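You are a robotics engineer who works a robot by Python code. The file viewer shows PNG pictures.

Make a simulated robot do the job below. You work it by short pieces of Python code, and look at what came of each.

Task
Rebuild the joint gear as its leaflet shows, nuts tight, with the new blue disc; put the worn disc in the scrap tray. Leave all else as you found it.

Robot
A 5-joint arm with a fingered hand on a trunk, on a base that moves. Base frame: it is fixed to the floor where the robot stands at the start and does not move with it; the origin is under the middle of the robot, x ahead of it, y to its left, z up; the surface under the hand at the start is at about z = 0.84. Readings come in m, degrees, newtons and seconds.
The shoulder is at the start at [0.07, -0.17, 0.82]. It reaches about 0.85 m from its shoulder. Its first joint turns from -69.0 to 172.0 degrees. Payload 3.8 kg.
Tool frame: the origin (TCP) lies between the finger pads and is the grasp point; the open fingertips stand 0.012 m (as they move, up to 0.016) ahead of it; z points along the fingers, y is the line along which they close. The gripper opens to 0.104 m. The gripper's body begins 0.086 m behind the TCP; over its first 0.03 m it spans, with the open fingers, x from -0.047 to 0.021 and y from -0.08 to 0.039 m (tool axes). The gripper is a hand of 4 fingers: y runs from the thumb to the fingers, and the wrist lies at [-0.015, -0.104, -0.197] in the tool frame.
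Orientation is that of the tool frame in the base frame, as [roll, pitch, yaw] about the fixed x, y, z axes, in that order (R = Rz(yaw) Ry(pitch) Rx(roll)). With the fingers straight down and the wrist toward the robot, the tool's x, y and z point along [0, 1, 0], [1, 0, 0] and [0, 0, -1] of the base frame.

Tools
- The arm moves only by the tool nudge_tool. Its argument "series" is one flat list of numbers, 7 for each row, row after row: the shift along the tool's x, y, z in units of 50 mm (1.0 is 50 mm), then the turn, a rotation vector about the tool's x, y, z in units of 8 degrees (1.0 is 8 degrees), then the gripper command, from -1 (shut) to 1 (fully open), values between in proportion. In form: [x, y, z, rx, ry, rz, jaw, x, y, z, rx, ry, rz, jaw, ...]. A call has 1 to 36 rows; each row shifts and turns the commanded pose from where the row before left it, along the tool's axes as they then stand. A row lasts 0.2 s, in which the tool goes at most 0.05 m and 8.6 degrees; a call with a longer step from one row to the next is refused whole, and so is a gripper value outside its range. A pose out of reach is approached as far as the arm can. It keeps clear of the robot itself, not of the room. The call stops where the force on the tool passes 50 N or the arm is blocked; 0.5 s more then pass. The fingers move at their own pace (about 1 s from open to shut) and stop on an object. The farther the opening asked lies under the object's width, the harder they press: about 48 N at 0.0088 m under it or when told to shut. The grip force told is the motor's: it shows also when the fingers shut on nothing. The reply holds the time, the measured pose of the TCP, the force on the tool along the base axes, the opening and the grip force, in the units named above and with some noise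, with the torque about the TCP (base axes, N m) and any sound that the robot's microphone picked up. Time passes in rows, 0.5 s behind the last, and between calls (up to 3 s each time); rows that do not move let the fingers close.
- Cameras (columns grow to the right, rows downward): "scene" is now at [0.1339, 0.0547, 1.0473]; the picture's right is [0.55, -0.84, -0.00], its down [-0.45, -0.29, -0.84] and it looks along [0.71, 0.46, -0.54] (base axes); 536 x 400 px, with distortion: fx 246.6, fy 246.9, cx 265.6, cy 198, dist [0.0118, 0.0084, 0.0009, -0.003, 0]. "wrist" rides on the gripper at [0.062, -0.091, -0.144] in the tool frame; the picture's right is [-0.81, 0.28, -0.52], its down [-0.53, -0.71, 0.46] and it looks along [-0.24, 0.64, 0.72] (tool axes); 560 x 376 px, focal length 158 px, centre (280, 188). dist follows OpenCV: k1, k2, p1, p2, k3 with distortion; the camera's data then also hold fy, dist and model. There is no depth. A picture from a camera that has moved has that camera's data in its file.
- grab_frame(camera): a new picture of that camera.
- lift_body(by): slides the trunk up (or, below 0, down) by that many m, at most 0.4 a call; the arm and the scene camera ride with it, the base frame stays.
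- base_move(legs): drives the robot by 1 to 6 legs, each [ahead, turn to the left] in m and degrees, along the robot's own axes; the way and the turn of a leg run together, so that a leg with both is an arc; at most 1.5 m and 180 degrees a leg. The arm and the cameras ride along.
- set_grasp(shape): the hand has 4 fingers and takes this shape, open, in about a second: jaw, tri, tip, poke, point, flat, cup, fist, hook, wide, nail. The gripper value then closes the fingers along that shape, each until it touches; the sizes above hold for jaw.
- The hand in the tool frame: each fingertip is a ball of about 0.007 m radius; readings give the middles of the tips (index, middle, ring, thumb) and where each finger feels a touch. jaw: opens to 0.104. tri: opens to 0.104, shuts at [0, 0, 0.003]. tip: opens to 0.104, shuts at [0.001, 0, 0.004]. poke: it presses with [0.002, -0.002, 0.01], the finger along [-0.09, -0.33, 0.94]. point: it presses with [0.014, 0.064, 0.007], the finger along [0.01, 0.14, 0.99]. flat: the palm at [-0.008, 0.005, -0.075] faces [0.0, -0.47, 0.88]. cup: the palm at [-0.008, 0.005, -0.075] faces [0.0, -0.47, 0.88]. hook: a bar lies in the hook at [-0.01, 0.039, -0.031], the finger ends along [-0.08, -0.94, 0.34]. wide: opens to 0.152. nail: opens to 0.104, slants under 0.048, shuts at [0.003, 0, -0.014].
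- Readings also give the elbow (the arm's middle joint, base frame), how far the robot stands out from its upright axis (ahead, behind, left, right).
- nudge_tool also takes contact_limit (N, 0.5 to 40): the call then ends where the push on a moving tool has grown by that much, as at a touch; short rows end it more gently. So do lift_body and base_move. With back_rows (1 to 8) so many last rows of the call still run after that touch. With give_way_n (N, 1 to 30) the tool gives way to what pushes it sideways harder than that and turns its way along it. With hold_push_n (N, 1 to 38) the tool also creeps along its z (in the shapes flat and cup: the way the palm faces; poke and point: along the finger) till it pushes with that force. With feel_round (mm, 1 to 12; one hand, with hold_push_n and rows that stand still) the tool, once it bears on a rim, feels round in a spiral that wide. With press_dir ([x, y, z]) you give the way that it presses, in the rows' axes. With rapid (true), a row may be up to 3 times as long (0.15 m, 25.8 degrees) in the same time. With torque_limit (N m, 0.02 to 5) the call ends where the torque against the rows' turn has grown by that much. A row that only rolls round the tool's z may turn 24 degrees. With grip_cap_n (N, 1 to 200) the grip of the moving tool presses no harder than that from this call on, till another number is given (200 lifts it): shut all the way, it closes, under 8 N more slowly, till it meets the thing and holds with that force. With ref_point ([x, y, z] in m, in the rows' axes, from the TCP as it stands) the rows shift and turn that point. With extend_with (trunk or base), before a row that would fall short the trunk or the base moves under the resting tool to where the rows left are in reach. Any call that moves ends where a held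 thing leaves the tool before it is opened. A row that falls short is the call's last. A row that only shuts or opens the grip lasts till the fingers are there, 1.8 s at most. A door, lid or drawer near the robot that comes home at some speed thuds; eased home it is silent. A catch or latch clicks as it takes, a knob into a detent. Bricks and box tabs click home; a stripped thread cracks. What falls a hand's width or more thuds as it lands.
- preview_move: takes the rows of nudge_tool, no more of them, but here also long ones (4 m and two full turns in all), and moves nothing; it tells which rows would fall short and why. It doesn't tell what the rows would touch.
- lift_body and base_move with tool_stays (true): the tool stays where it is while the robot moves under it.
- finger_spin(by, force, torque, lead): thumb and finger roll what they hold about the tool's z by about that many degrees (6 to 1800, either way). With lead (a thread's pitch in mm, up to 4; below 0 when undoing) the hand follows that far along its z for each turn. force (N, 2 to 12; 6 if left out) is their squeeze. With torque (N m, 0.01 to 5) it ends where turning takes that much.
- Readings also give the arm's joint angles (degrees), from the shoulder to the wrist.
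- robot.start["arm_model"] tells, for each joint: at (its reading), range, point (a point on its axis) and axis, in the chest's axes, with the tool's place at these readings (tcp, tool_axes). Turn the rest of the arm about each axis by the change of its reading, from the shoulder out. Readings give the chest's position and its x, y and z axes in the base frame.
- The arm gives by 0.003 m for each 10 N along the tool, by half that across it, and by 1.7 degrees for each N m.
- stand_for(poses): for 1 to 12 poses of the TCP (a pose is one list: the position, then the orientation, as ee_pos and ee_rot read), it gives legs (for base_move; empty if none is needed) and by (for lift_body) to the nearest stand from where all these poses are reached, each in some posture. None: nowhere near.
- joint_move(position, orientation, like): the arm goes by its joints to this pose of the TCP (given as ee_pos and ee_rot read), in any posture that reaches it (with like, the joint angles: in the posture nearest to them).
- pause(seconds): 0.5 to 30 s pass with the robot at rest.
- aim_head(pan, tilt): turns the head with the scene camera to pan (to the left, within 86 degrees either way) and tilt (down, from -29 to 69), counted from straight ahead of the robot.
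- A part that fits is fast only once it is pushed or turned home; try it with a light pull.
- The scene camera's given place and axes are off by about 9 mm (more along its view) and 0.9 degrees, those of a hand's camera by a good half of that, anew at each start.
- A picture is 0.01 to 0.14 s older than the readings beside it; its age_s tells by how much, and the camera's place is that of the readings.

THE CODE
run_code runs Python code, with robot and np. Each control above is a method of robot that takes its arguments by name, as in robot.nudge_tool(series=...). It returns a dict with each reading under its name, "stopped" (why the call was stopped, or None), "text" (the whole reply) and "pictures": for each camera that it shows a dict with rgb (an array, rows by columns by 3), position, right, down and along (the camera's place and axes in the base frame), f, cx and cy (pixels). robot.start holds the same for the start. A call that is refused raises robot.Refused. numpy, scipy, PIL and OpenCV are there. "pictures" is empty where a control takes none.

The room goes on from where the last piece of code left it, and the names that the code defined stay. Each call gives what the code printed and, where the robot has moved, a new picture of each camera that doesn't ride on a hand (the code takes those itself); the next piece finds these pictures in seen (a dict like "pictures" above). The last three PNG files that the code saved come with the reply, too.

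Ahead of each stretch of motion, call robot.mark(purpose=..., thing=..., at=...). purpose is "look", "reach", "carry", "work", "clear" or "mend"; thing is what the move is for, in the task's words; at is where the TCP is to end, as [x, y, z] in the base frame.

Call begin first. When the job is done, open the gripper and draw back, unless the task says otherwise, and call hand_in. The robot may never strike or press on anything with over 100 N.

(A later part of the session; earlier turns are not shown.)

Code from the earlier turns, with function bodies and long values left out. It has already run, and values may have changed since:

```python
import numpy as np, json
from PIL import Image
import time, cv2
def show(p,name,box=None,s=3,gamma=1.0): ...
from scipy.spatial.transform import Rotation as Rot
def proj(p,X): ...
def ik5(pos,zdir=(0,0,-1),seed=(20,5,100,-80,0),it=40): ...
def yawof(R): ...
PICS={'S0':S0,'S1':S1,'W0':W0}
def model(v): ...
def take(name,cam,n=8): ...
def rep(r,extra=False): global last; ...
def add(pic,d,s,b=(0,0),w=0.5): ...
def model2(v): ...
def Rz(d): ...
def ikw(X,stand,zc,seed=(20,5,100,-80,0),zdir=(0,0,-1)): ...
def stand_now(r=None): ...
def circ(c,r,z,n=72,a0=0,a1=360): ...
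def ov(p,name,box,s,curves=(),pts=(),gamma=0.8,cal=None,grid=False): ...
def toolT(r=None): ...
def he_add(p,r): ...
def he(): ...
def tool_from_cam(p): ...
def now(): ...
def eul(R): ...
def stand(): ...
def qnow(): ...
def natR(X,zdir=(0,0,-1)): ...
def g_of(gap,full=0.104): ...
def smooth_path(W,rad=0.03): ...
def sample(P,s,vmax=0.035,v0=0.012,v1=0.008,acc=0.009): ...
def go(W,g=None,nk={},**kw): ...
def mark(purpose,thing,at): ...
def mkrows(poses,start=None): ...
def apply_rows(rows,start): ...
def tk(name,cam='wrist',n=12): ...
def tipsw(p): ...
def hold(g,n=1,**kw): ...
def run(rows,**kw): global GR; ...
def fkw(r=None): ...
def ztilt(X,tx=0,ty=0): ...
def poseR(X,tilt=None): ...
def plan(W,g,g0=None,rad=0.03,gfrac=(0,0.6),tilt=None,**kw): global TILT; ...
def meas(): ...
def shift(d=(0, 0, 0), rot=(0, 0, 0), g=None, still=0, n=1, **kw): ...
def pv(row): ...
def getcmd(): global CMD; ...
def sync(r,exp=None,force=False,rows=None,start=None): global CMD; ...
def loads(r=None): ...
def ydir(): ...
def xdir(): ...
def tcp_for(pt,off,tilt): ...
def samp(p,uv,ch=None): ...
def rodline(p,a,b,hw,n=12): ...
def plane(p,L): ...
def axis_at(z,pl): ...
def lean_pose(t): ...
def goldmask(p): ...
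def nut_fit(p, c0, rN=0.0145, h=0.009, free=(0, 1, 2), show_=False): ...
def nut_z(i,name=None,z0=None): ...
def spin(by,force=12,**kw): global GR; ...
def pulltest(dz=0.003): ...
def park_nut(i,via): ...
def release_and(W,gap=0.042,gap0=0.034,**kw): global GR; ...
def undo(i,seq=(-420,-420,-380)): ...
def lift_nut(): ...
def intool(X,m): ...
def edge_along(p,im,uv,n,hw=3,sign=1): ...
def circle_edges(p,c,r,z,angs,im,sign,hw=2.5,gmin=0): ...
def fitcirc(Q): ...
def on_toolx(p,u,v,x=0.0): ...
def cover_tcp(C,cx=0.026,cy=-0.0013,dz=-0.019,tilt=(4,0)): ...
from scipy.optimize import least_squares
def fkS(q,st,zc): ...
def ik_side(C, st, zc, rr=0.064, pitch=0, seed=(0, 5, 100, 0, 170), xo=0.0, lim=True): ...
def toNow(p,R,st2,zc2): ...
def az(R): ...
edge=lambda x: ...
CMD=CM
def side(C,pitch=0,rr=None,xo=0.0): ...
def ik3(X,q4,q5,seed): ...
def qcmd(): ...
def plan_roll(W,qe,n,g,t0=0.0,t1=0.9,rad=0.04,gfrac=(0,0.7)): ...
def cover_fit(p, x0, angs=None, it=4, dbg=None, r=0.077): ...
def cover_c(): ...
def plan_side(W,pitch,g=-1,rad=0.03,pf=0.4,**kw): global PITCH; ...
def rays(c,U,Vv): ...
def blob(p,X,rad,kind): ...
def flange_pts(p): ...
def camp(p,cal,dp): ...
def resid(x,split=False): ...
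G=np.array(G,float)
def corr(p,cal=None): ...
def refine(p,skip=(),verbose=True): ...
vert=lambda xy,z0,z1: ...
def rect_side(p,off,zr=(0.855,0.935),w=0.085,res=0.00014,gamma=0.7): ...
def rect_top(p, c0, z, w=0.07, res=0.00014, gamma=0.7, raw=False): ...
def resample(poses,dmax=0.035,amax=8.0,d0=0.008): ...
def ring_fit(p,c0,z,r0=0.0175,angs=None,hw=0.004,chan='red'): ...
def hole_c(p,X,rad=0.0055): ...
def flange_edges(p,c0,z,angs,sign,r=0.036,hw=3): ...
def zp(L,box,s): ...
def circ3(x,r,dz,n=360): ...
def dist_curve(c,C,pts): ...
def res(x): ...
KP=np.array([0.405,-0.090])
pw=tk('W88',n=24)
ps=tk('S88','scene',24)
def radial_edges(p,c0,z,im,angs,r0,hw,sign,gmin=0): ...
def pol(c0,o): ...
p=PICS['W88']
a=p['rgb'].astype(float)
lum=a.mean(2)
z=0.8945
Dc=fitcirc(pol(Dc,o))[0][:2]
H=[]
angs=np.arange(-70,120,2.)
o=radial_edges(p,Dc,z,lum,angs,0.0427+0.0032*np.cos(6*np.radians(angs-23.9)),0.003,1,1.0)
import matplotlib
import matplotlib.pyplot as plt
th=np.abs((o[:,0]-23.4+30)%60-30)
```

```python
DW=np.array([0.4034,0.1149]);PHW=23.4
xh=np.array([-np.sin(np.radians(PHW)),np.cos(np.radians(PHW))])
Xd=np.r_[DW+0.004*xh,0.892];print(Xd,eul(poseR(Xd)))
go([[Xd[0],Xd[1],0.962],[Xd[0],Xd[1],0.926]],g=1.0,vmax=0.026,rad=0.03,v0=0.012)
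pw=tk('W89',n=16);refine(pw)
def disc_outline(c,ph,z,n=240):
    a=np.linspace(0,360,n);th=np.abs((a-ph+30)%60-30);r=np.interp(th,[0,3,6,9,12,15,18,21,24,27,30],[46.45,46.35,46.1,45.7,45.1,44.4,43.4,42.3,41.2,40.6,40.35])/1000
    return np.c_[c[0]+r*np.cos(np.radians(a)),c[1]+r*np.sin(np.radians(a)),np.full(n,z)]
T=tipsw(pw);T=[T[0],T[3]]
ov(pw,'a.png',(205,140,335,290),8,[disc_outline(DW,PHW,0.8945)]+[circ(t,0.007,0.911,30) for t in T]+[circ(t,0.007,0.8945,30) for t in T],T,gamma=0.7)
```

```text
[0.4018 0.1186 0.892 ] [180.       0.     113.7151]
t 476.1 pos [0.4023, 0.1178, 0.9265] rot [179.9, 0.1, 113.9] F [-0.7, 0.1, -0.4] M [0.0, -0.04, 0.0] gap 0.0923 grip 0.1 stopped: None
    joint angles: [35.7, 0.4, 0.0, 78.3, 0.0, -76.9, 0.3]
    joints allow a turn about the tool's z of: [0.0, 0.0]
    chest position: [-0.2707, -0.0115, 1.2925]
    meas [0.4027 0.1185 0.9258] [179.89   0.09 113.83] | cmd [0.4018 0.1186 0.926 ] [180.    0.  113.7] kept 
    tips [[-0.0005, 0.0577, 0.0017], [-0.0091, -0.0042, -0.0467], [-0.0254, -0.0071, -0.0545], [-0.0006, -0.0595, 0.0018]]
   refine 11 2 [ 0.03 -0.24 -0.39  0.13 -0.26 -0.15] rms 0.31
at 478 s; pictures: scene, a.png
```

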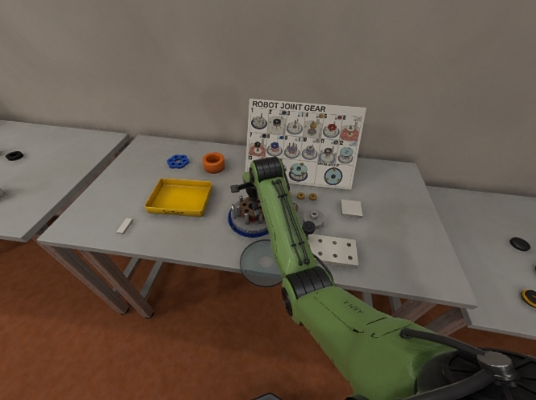

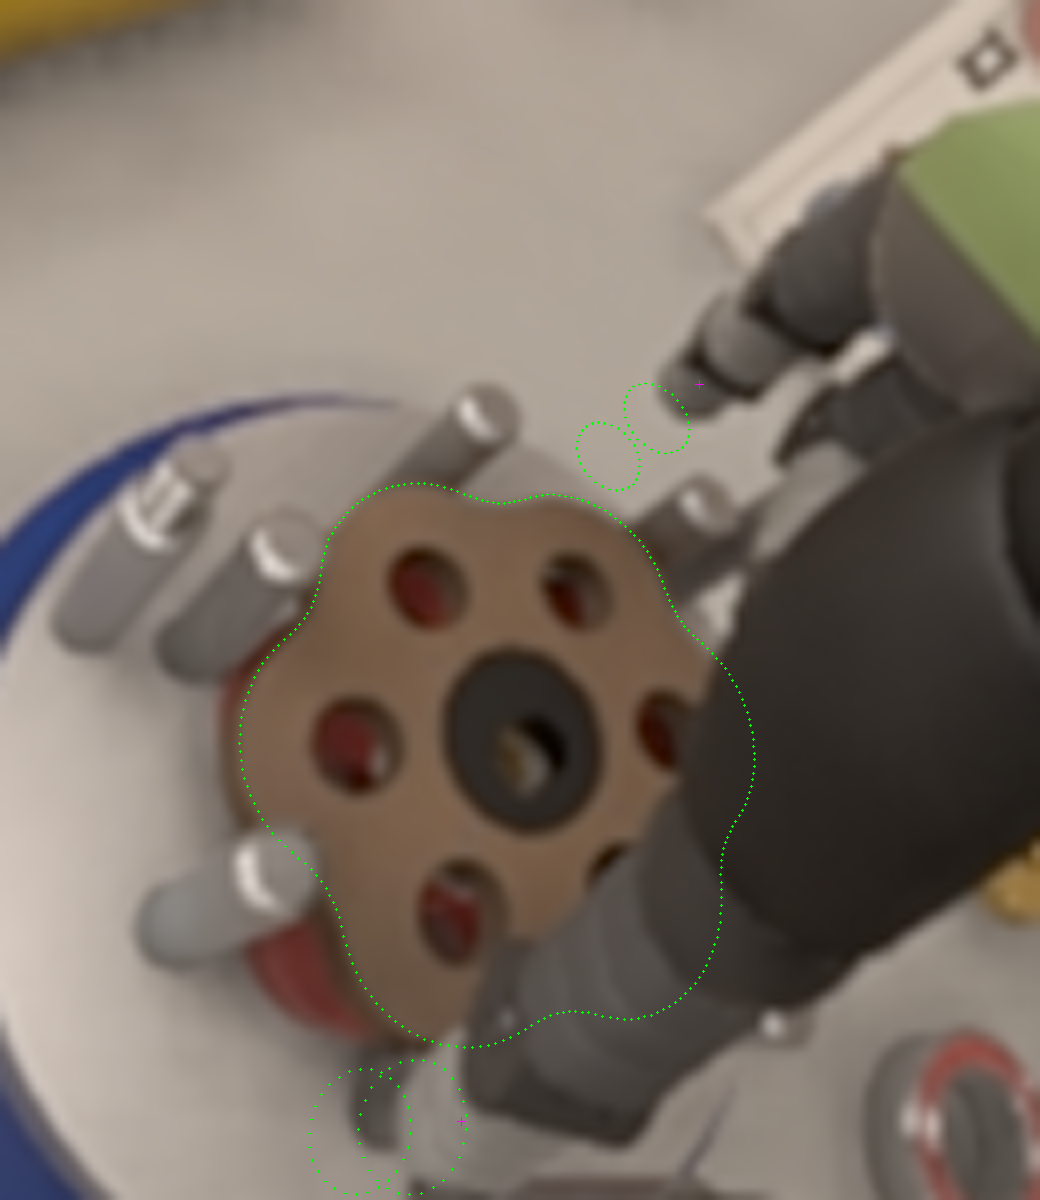

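```python
for uv in zp([(507,1018)],(205,140),8): print('thumb IP',on_toolx(pw,*uv,0.008))
for uv in zp([(572,884)],(205,165),9): print('thumb IP',on_toolx(PICS['W82'],*uv,0.008))
for uv in zp([(582,806)],(215,170),10): print('thumb IP gap44',on_toolx(PICS['W83'],*uv,0.008))
for uv in zp([(490,507)],(215,175),8): print('thumb IP hub',on_toolx(PICS['W84'],*uv,0.008))
yh=CMD[1][:,1].copy()
Xd2=Xd-0.0015*yh;Xd2[2]=0.893
go([Xd2+[0,0,0.02],Xd2],nk=dict(contact_limit=2),vmax=0.005,v0=0.005,v1=0.003);loads()
pw=tk('W90',n=16);refine(pw);T=tipsw(pw);T=[T[0],T[3]]
ov(pw,'a.png',(200,135,330,300),7,[disc_outline(DW,PHW,0.8945)],T,gamma=0.7)
```

```text
thumb IP [ 0.008  -0.0537 -0.0204]
thumb IP [ 0.008  -0.05   -0.0186]
thumb IP gap44 [ 0.008  -0.0396 -0.0185]
thumb IP hub [ 0.008  -0.028  -0.0183]
t 482.2 pos [0.4008, 0.1176, 0.8938] rot [179.9, 0.1, 113.9] F [0.2, 0.6, 0.4] M [-0.02, 0.0, 0.02] gap 0.0923 grip 0.1 stopped: None
    joint angles: [33.9, 0.3, 0.0, 74.6, 0.0, -71.5, 0.4]
    joints allow a turn about the tool's z of: [0.0, 0.0]
    chest position: [-0.2708, -0.0114, 1.2925]
    meas [0.4014 0.1188 0.8929] [179.93   0.04 113.86] | cmd [0.4004 0.118  0.893 ] [180.    -0.   113.74] kept 
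    tips [[-0.0005, 0.0577, 0.0017], [-0.0091, -0.0042, -0.0467], [-0.0254, -0.0071, -0.0545], [-0.0006, -0.0595, 0.0018]]
    tool F [ 0.47  0.42 -0.4 ] tool M [ 0.008 -0.018 -0.02 ]
   refine 11 2 [-0.16 -0.93 -0.34  0.83 -0.49  0.63] rms 0.56
at 484 s; pictures: scene, a.png
```

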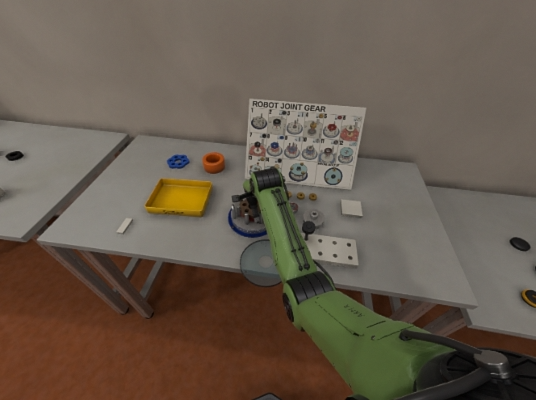

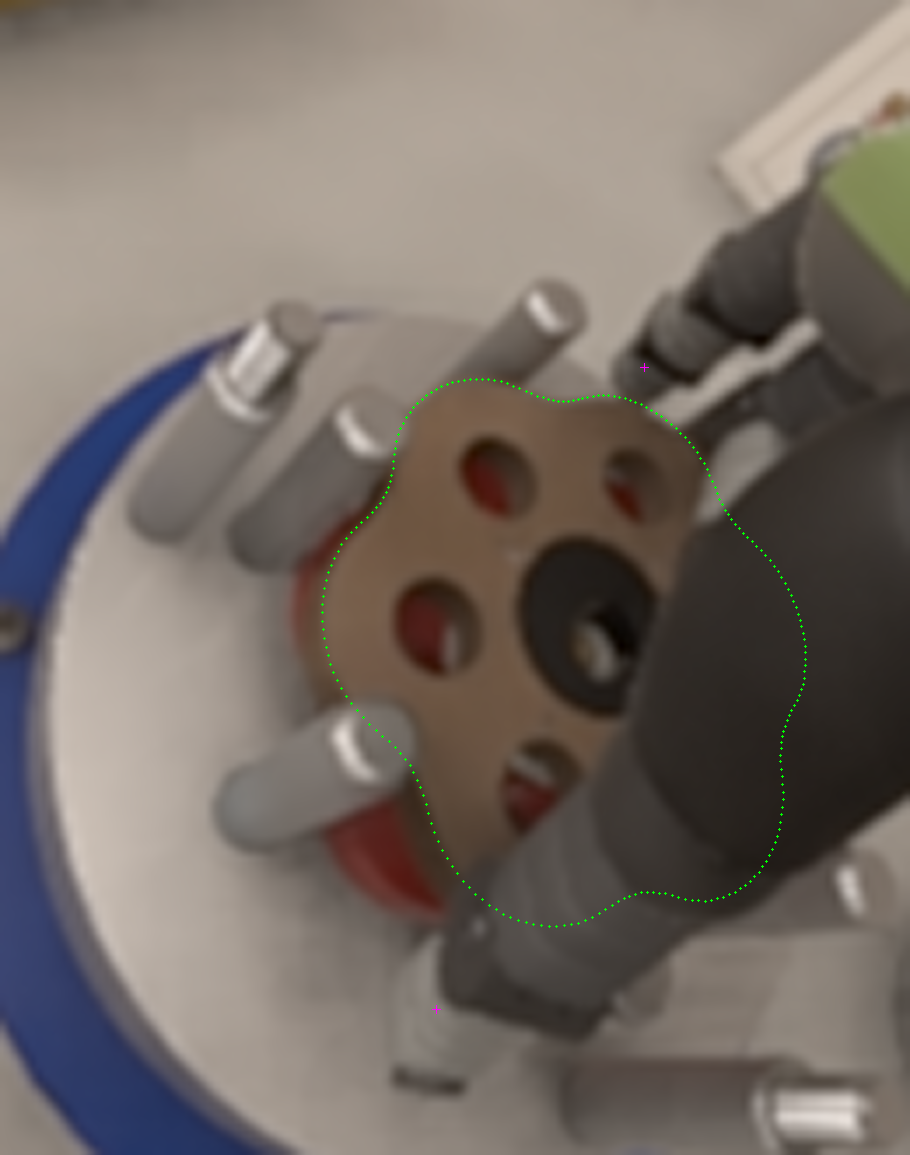

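```python
r=hold(-1,3,grip_cap_n=12);loads()
pw=tk('W91',n=16);refine(pw);DISC_SEAT=(CMD[0].copy(),CMD[1].copy())
mark('carry','worn disc (out of the gear)',[CMD[0][0],CMD[0][1],0.95])
go([CMD[0]+[0,0,0.006]],nk=dict(contact_limit=4),vmax=0.002,v0=0.002,v1=0.002);loads()
pw2=tk('W92',n=16);refine(pw2)
a=ov(pw,None,(210,160,320,295),7,gamma=0.7);b=ov(pw2,None,(210,160,320,295),7,gamma=0.7)
Image.fromarray(np.hstack([a,b])).save('a.png')
```

```text
t 488.0 pos [0.4008, 0.1181, 0.8935] rot [179.9, 0.1, 113.9] F [-0.4, 1.3, 0.2] M [0.03, -0.04, 0.01] gap 0.0852 grip 11.6 stopped: None
    mean force: [-0.36, 0.59, 0.08]
    touch: [[0.0001, 0.0454, 0.003], -, -, [0.0004, -0.046, 0.0017]]
    joint angles: [33.9, 0.3, 0.0, 74.5, 0.0, -71.4, 0.4]
    joints allow a turn about the tool's z of: [0.0, 0.0]
    chest position: [-0.2708, -0.0111, 1.2925]
    meas [0.4015 0.1192 0.8927] [179.92   0.05 113.87] | cmd [0.4004 0.118  0.893 ] [180.    -0.   113.74] kept 
    tips [[-0.0001, 0.0462, 0.0051], [-0.0089, -0.0044, -0.055], [-0.0248, -0.0076, -0.0631], [0.0007, -0.0483, 0.0038]]
    tool F [ 0.69 -0.09 -0.08] tool M [-0.049  0.011 -0.01 ]
   refine 12 1 [-0.16 -0.81 -0.32  0.82 -0.47  0.51] rms 0.5
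t 489.1 pos [0.3999, 0.1194, 0.8979] rot [179.9, 0.1, 113.9] F [-0.3, 1.0, -1.4] M [0.02, 0.05, -0.01] gap 0.0852 grip 12.2 stopped: None
    touch: [[-0.0001, 0.0454, 0.0036], -, -, [-0.0004, -0.0455, 0.0016]]
    joint angles: [34.1, 0.3, 0.0, 75.3, 0.0, -72.4, 0.4]
    joints allow a turn about the tool's z of: [0.0, 0.0]
    chest position: [-0.2706, -0.0112, 1.2925]
    meas [0.4014 0.1192 0.8975] [179.94   0.05 113.86] | cmd [0.4004 0.118  0.899 ] [180.    -0.   113.67] kept 
    tips [[-0.0001, 0.0462, 0.0051], [-0.0094, -0.0025, -0.0579], [-0.0266, -0.0035, -0.0654], [0.0007, -0.0483, 0.0038]]
    tool F [1.04 0.13 1.4 ] tool M [0.038 0.038 0.01 ]
   refine 12 1 [-0.58 -0.21 -0.21  0.3  -0.64  0.36] rms 0.43
at 489 s; pictures: scene, a.png
```

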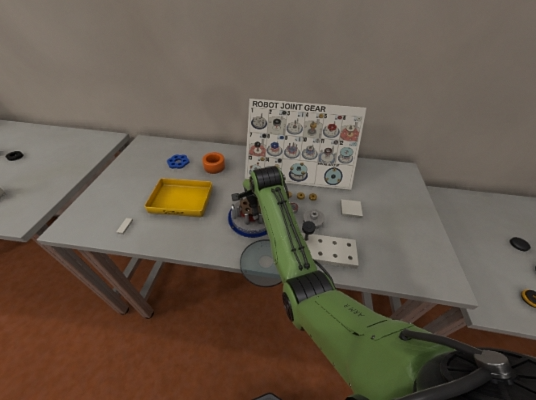

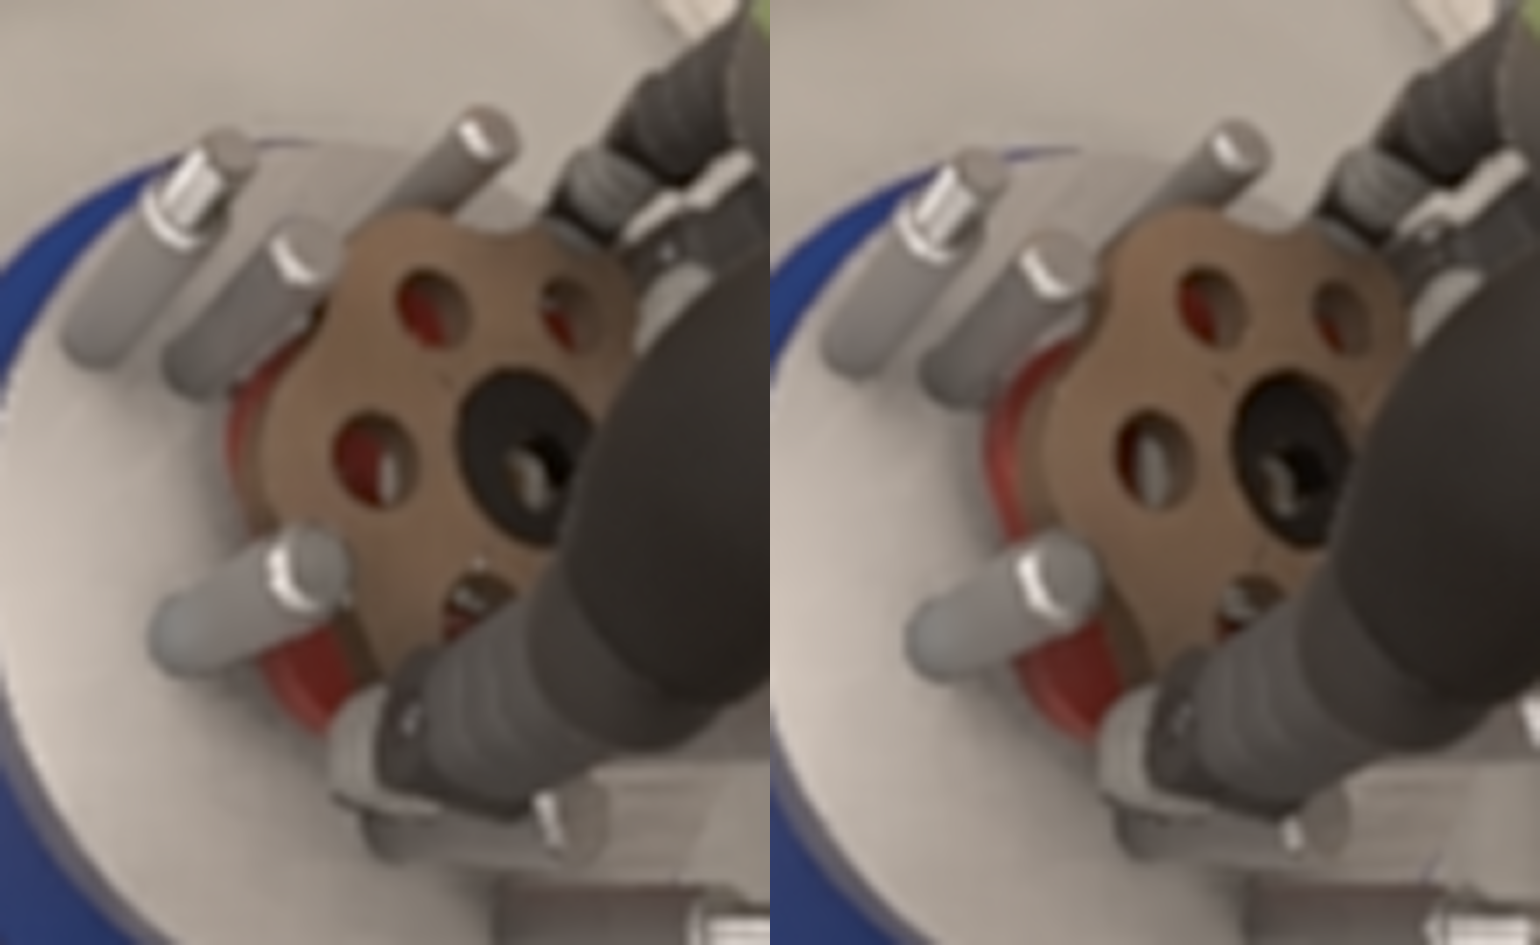

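```python
def disc_fit(p,c0,ph,z,ks=range(6),chan=1,sign=1,free='z',tilt0=(0,0),dbg=None,outl=None,oim=None,osign=1,centre=None,rh=0.0072,gmin=0.3):
    # fits centre, phase, height (and tilt) of a disc's top face from its hole edges (and outline)
    c=corr(p);a=p['rgb'].astype(float);im=a[...,chan] if isinstance(chan,int) else chan
    x=np.array([c0[0],c0[1],z,ph,tilt0[0],tilt0[1]],float)
    def world(x,L):
        Rr=Rot.from_rotvec([x[4],x[5],0],degrees=True).as_matrix()@Rz(x[3]);return x[:3]+np.c_[L,np.zeros(len(L))]@Rr.T
    L=[];Nn=[];IM=[];an=np.radians(np.arange(0,360,15))
    for k in ks:
        if isinstance(k,tuple): k,a0,a1=k;aa=np.radians(np.arange(a0,a1,15)-ph)
        else: aa=an
        h=0.0288*np.array([np.cos(k*np.pi/3),np.sin(k*np.pi/3)]);d=np.c_[np.cos(aa),np.sin(aa)];L+=list(h+rh*d);Nn+=list(d);IM+=[(im,sign)]*len(aa)
    if centre is not None:
        aa=np.radians(np.array(centre)-ph);d=np.c_[np.cos(aa),np.sin(aa)];L+=list(0.0151*d);Nn+=list(d);IM+=[(im,sign)]*len(aa)
    if outl is not None:
        O=disc_outline((0,0),0,0,721)[:,:2]
        for A_ in outl:
            i=int(round(((A_-ph)%360)*2))%720;t=O[(i+2)%720]-O[i-2];L.append(O[i]);Nn.append(np.array([t[1],-t[0]])/np.linalg.norm(t));IM.append((a.mean(2) if oim is None else oim,osign))
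    L=np.array(L);Nn=np.array(Nn);Tt=np.c_[-Nn[:,1],Nn[:,0]]
    for it in range(4):
        u=proj(c,world(x,L));t=proj(c,world(x,L+0.0003*Tt))-u;n=np.c_[-t[:,1],t[:,0]];n/=np.linalg.norm(n,axis=1)[:,None]
        n*=np.sign(((proj(c,world(x,L+0.0003*Nn))-u)*n).sum(1))[:,None]
        Eg=[edge_along(p,IM[i][0],u[i],n[i],3 if it==0 else 1.8,IM[i][1]) for i in range(len(L))];E=np.array([e[0] for e in Eg]);g=np.array([e[1] for e in Eg])
        ok=g>gmin*np.median(g)
        pri=np.array([1e-2,1e-2,0.01 if 'z' in free else 0.0003,30,5 if 't' in free else 0.02,5 if 't' in free else 0.02]);xp=np.array([c0[0],c0[1],z,ph,*tilt0])
        f=least_squares(lambda y:np.r_[((proj(c,world(y,L))-E)*n).sum(1)[ok]/0.25,(y-xp)/pri],x,loss='soft_l1',x_scale=[.001,.001,.001,1,1,1]);x=f.x
    if dbg:
        C=[world(x,disc_outline((0,0),0,0)[:,:2]),world(x,circ((0,0),0.0151,0,60)[:,:2])]
        im_=ov(p,None,dbg[1],dbg[2],C,gamma=0.7)
        for e,o in zip(E,ok):
            q=(e-dbg[1][:2]+.5)*dbg[2]-.5;cv2.circle(im_,(int(q[0]),int(q[1])),2,(255,0,0) if o else (0,0,255),-1)
        Image.fromarray(im_).save(dbg[0])
    return np.round(x,4),round(float(np.std(f.fun)*0.25),2),int(ok.sum())
print(disc_fit(PICS['W88'],DW,PHW,0.8945,free='z',outl=np.arange(-70,120,4),centre=np.arange(0,360,10)))
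print(disc_fit(PICS['W89'],DW,PHW,0.8945,ks=[0,1,2,3],free='z',outl=np.arange(30,75,4),centre=np.arange(0,360,10)))
print(disc_fit(PICS['W91'],DW,PHW,0.8945,ks=[0,1,2],free='',outl=np.arange(45,90,4),centre=np.arange(0,200,10)))
print(disc_fit(PICS['W92'],DW,PHW,0.8993,ks=[0,1,2],free='',outl=np.arange(45,90,4),centre=np.arange(60,200,10),dbg=('a.png',(215,170,315,280),10)))
p=PICS['W88'];Image.fromarray(rect_top(p,G,0.8945,w=0.02,res=0.00004,gamma=0.5)).save('b.png')
```

```text
(array([ 0.4034,  0.1149,  0.8947, 23.393 , -0.0016,  0.0005]), 0.33, 199)
(array([ 0.4037,  0.1146,  0.8934, 23.6338,  0.001 , -0.0009]), 0.21, 138)
(array([ 0.4039,  0.1137,  0.8947, 24.7972,  0.0009,  0.0016]), 0.25, 93)
(array([ 0.4056,  0.1125,  0.8989, 24.7792,  0.0055,  0.0058]), 0.5, 93)
at 489 s; pictures: a.png, b.png
```

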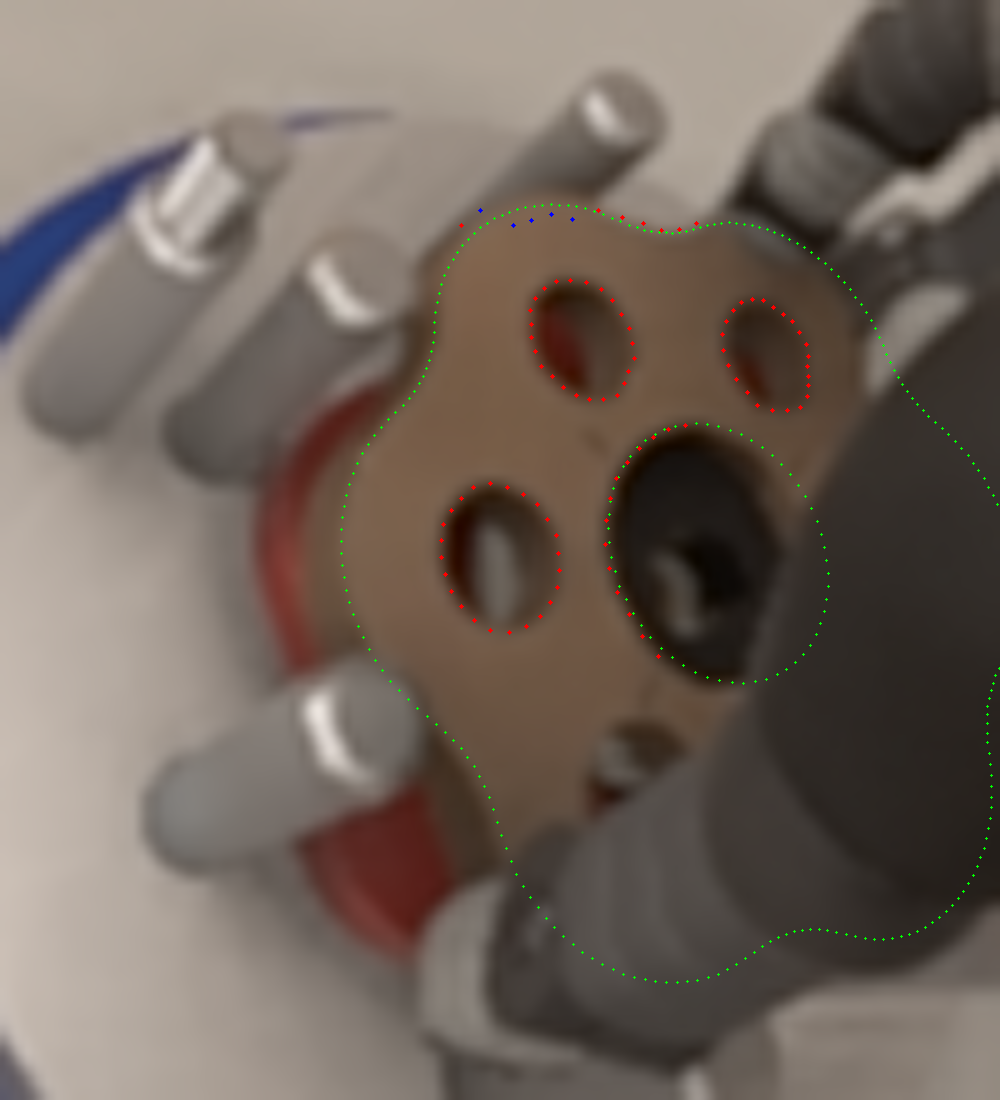

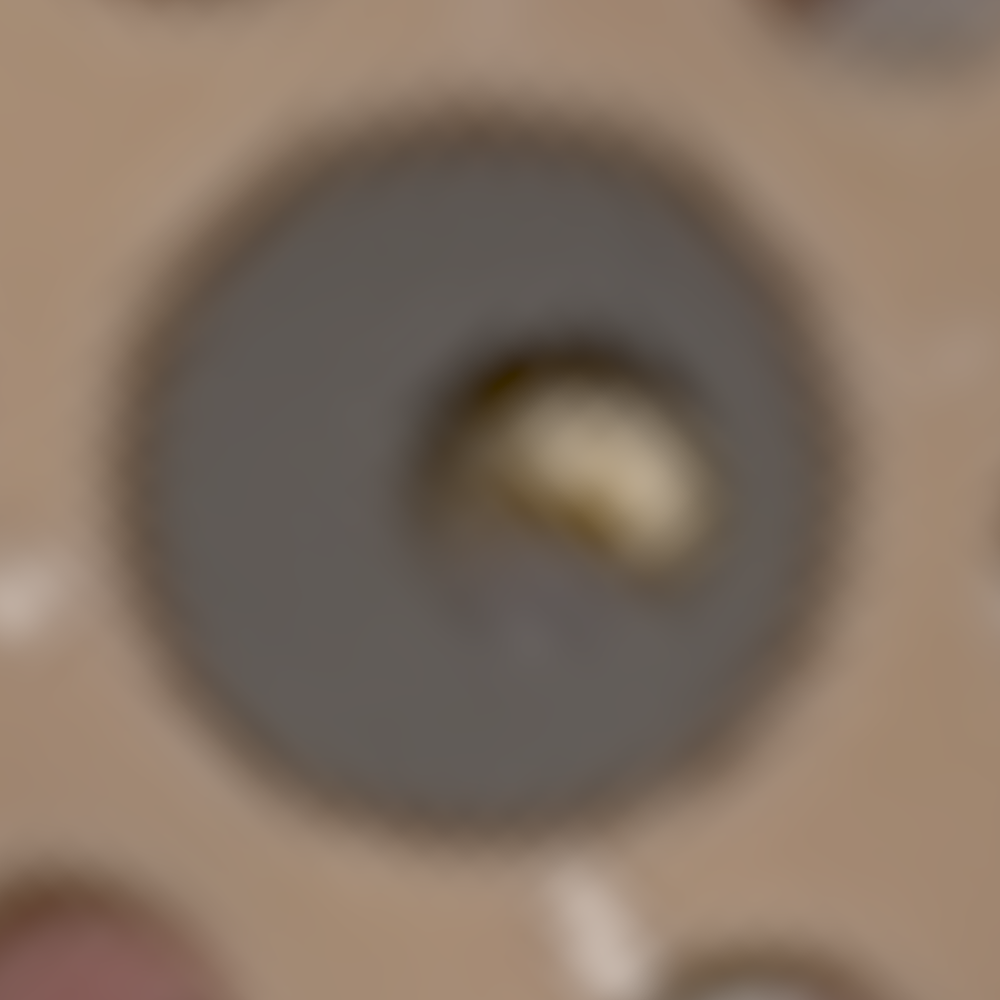

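```python
f=disc_fit(PICS['W92'],(0.404,0.1137),24.8,0.8993,ks=[0,1,2],free='t',outl=np.arange(45,70,4),centre=np.arange(60,200,10));print(f)
DT=G+np.array([0.0007,0.0031])
d=np.r_[DT-f[0][:2],0.0005];print(d)
d[:2]*=min(1,0.004/np.linalg.norm(d[:2]))
go([CMD[0]+d],nk=dict(contact_limit=3),vmax=0.0015,v0=0.0015,v1=0.0015);loads()
pw=tk('W93',n=16);refine(pw)
print(disc_fit(pw,DT,24.8,0.8998,ks=[0,1,2],free='t',outl=np.arange(45,70,4),centre=np.arange(60,200,10),dbg=('a.png',(215,170,315,280),10)))
```

```text
(array([ 0.4039,  0.1128,  0.8994, 24.8512,  5.0518,  2.9317]), 0.16, 91)
[-0.0008  0.0045  0.0005]
t 490.1 pos [0.3998, 0.1224, 0.8982] rot [-179.9, 0.0, 114.3] F [0.1, 0.6, -1.3] M [0.0, 0.03, 0.02] gap 0.0852 grip 12.6 stopped: None
    touch: [[0.0002, 0.0451, 0.0034], -, -, [-0.0003, -0.0456, 0.0015]]
    joint angles: [34.3, 0.0, 0.0, 75.1, 0.0, -72.3, 0.0]
    joints allow a turn about the tool's z of: [0.0, 0.0]
    chest position: [-0.2706, -0.0114, 1.2925]
    meas [0.401  0.1225 0.8981] [-180.      0.02  114.29] | cmd [0.3998 0.1219 0.8995] [180.     0.   114.31] kept 
    tips [[-0.0001, 0.0462, 0.0051], [-0.0094, -0.0025, -0.0579], [-0.0266, -0.0035, -0.0654], [-0.0011, -0.0476, 0.004]]
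    tool F [0.51 0.34 1.3 ] tool M [ 0.027  0.012 -0.02 ]
   refine 12 1 [-0.83 -0.09 -0.13  0.   -0.47  0.06] rms 0.48
(array([ 0.4035,  0.1161,  0.9002, 25.4503,  2.1384,  0.9796]), 0.34, 84)
at 490 s; pictures: scene, a.png
```

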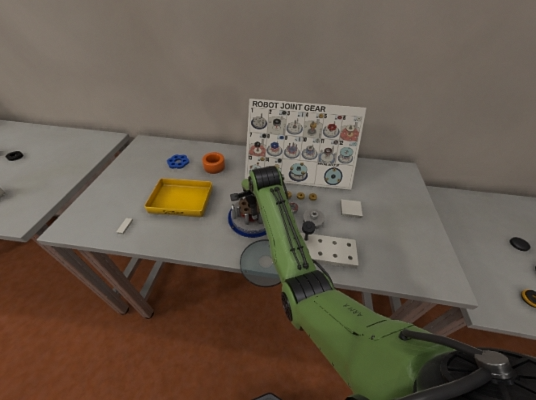

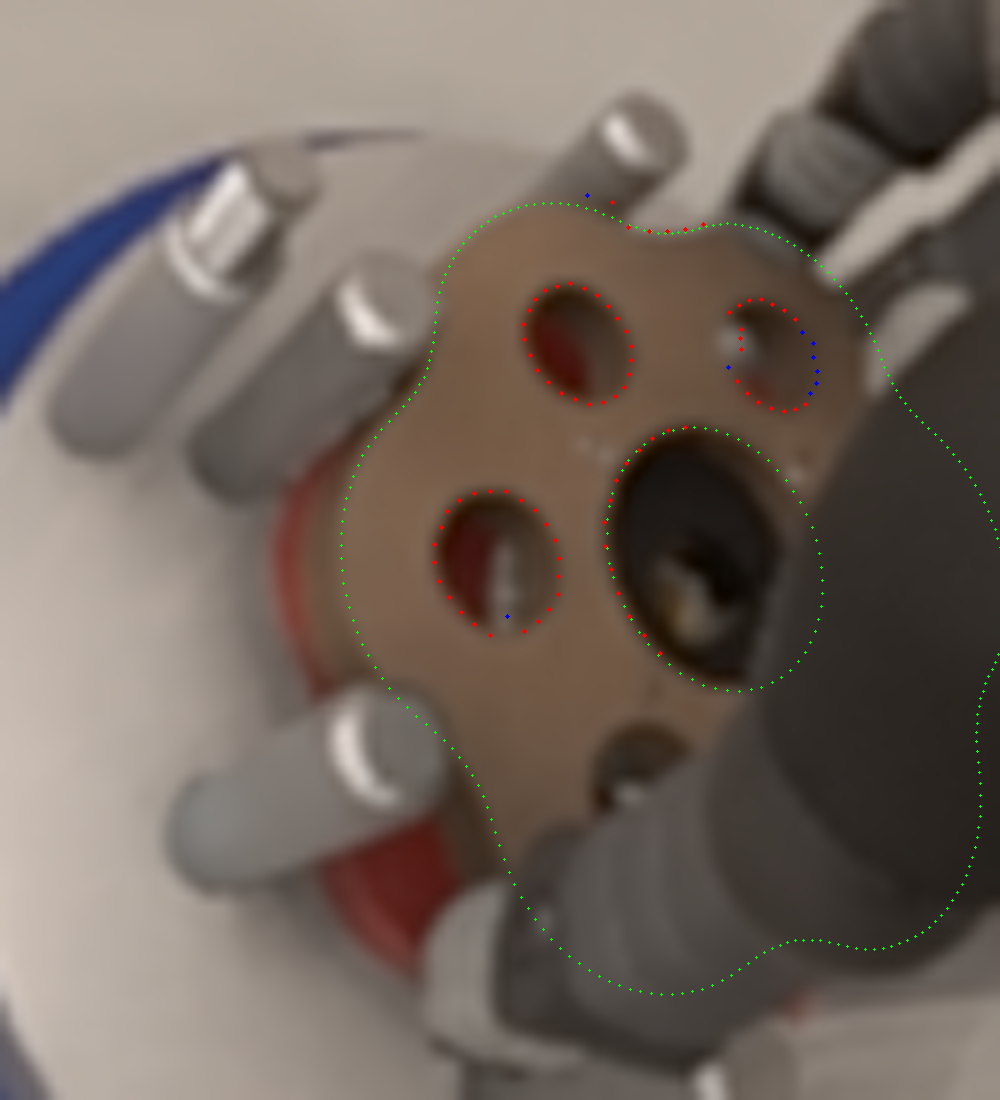

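```python
X=CMD[0]+[-0.0004,0.0013,0]
go([X,X+[0,0,0.012]],nk=dict(contact_limit=3),vmax=0.003,v0=0.0015,v1=0.003,rad=0.001);loads()
pw=tk('W94',n=16);refine(pw);ps=tk('S94','scene',12)
print(disc_fit(pw,DT,25.4,0.912,ks=[0,1,2],free='t',outl=np.arange(45,70,4),centre=np.arange(60,200,10),dbg=('a.png',(205,160,325,300),8)))
show(ps,'b.png',(222,175,287,240),15,0.8)
```

```text
t 491.5 pos [0.3996, 0.123, 0.9117] rot [180.0, -0.1, 114.4] F [0.9, -0.9, -1.1] M [0.0, -0.01, -0.01] gap 0.0852 grip 11.9 stopped: None
    touch: [[0.0, 0.0451, 0.003], -, -, [-0.0001, -0.0467, 0.0005]]
    joint angles: [34.9, -0.1, 0.0, 76.6, 0.0, -74.4, 0.0]
    joints allow a turn about the tool's z of: [0.0, 0.0]
    chest position: [-0.2706, -0.0113, 1.2925]
    meas [0.4002 0.1233 0.9108] [179.95  -0.08 114.4 ] | cmd [0.3994 0.1232 0.9115] [180.     0.   114.55] kept 
    tips [[-0.0001, 0.0462, 0.0051], [-0.0094, -0.0025, -0.0579], [-0.0266, -0.0035, -0.0654], [-0.0011, -0.0476, 0.004]]
    tool F [-1.19  0.44  1.1 ] tool M [-0.009 -0.004  0.01 ]
   refine 12 3 [ 0.56  0.28 -0.11 -1.04  0.29 -0.28] rms 0.41
(array([ 0.4028,  0.1173,  0.913 , 25.4896,  1.0047,  1.3248]), 0.37, 88)
at 492 s; pictures: scene, a.png, b.png
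```

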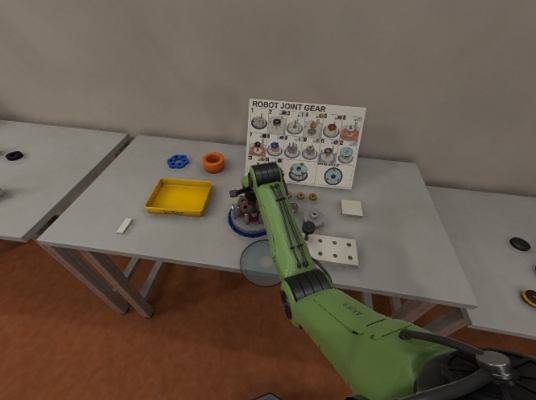

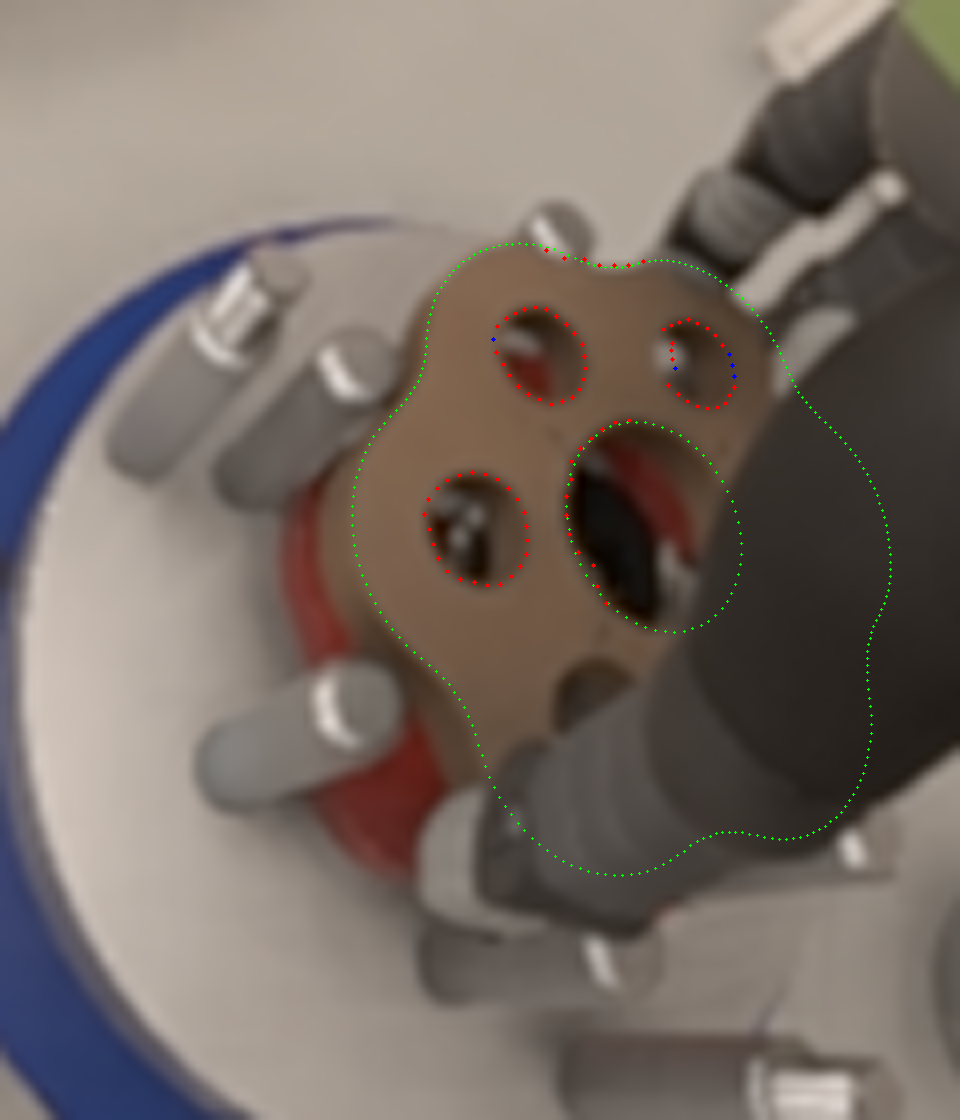

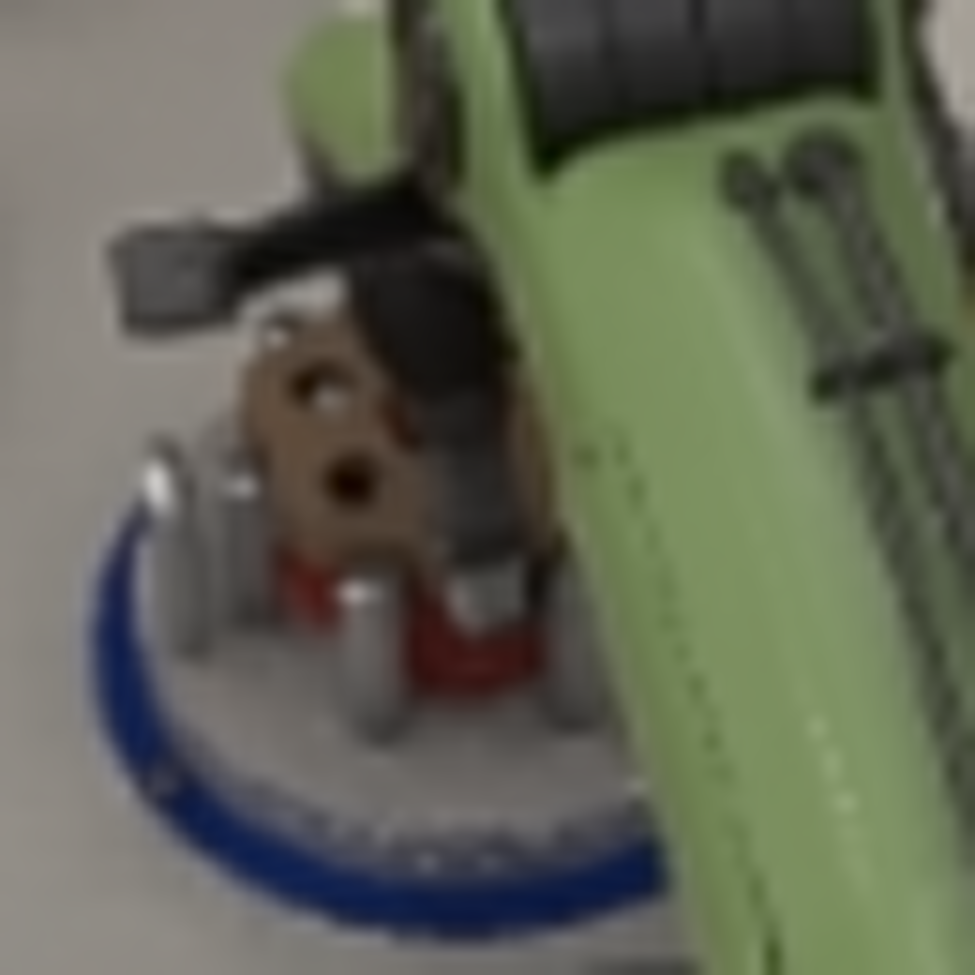

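```python
DISC_LIFT=(CMD[0].copy(),CMD[1].copy())
go([CMD[0]+[0,0,0.014]],nk=dict(contact_limit=3),vmax=0.005,v0=0.004,v1=0.005)
go([[CMD[0][0],CMD[0][1],0.96]],vmax=0.015,v0=0.006)
pw=tk('W95',n=16);refine(pw)
print(disc_fit(pw,DT,25.4,0.9615,ks=[0,1,2],free='t',outl=np.arange(45,70,4),centre=np.arange(60,200,10)))
BD=np.array([0.661,0.4787])
Image.fromarray(np.hstack([rect_top(PICS[n],BD,0.8515,w=0.06,res=0.00024) for n in ('W71','S87','S2')])).save('a.png')
Image.fromarray(rect_top(PICS['S87'],(0.47,0.39),0.876,w=0.16,res=0.0004)).save('b.png')
show(pw,'c.png',(200,150,340,310),7,0.7)
```

```text
t 492.5 pos [0.3996, 0.1212, 0.9257] rot [180.0, -0.1, 114.4] F [0.6, 1.0, -1.2] M [0.04, 0.02, 0.01] gap 0.0852 grip 12.2 stopped: None
    touch: [[-0.0002, 0.0443, 0.0026], -, -, [0.0009, -0.0455, 0.001]]
    joint angles: [35.6, -0.2, 0.0, 78.3, 0.0, -76.8, 0.0]
    joints allow a turn about the tool's z of: [0.0, 0.0]
    chest position: [-0.2706, -0.0112, 1.2925]
    meas [0.4002 0.1235 0.9249] [179.92  -0.12 114.41] | cmd [0.3994 0.1232 0.9255] [180.     0.   114.53] kept 
    tips [[-0.0001, 0.0462, 0.0051], [-0.0094, -0.0025, -0.0579], [-0.0266, -0.0035, -0.0654], [-0.0011, -0.0476, 0.004]]
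t 493.6 pos [0.3996, 0.123, 0.9608] rot [180.0, -0.1, 114.4] F [-0.2, -0.1, -0.8] M [0.01, 0.01, -0.04] gap 0.0852 grip 11.6 stopped: None
    touch: [[0.0004, 0.0444, 0.0027], -, -, [0.0001, -0.0461, 0.0011]]
    joint angles: [37.8, -0.1, 0.0, 81.8, 0.0, -82.4, 0.0]
    joints allow a turn about the tool's z of: [0.0, 0.0]
    chest position: [-0.2706, -0.0113, 1.2925]
    meas [0.3999 0.1236 0.9601] [179.92  -0.1  114.38] | cmd [0.3994 0.1232 0.96  ] [180.    -0.   114.52] kept 
    tips [[-0.0001, 0.0462, 0.0051], [-0.0094, -0.0025, -0.0579], [-0.0266, -0.0035, -0.0654], [-0.0011, -0.0476, 0.004]]
   refine 12 3 [ 0.85 -0.34 -0.52 -0.1   0.25 -0.17] rms 0.51
(array([ 0.4028,  0.1175,  0.9617, 25.2654,  0.632 , -0.1403]), 0.55, 75)
at 494 s; pictures: scene, a.png, b.png, c.png
```

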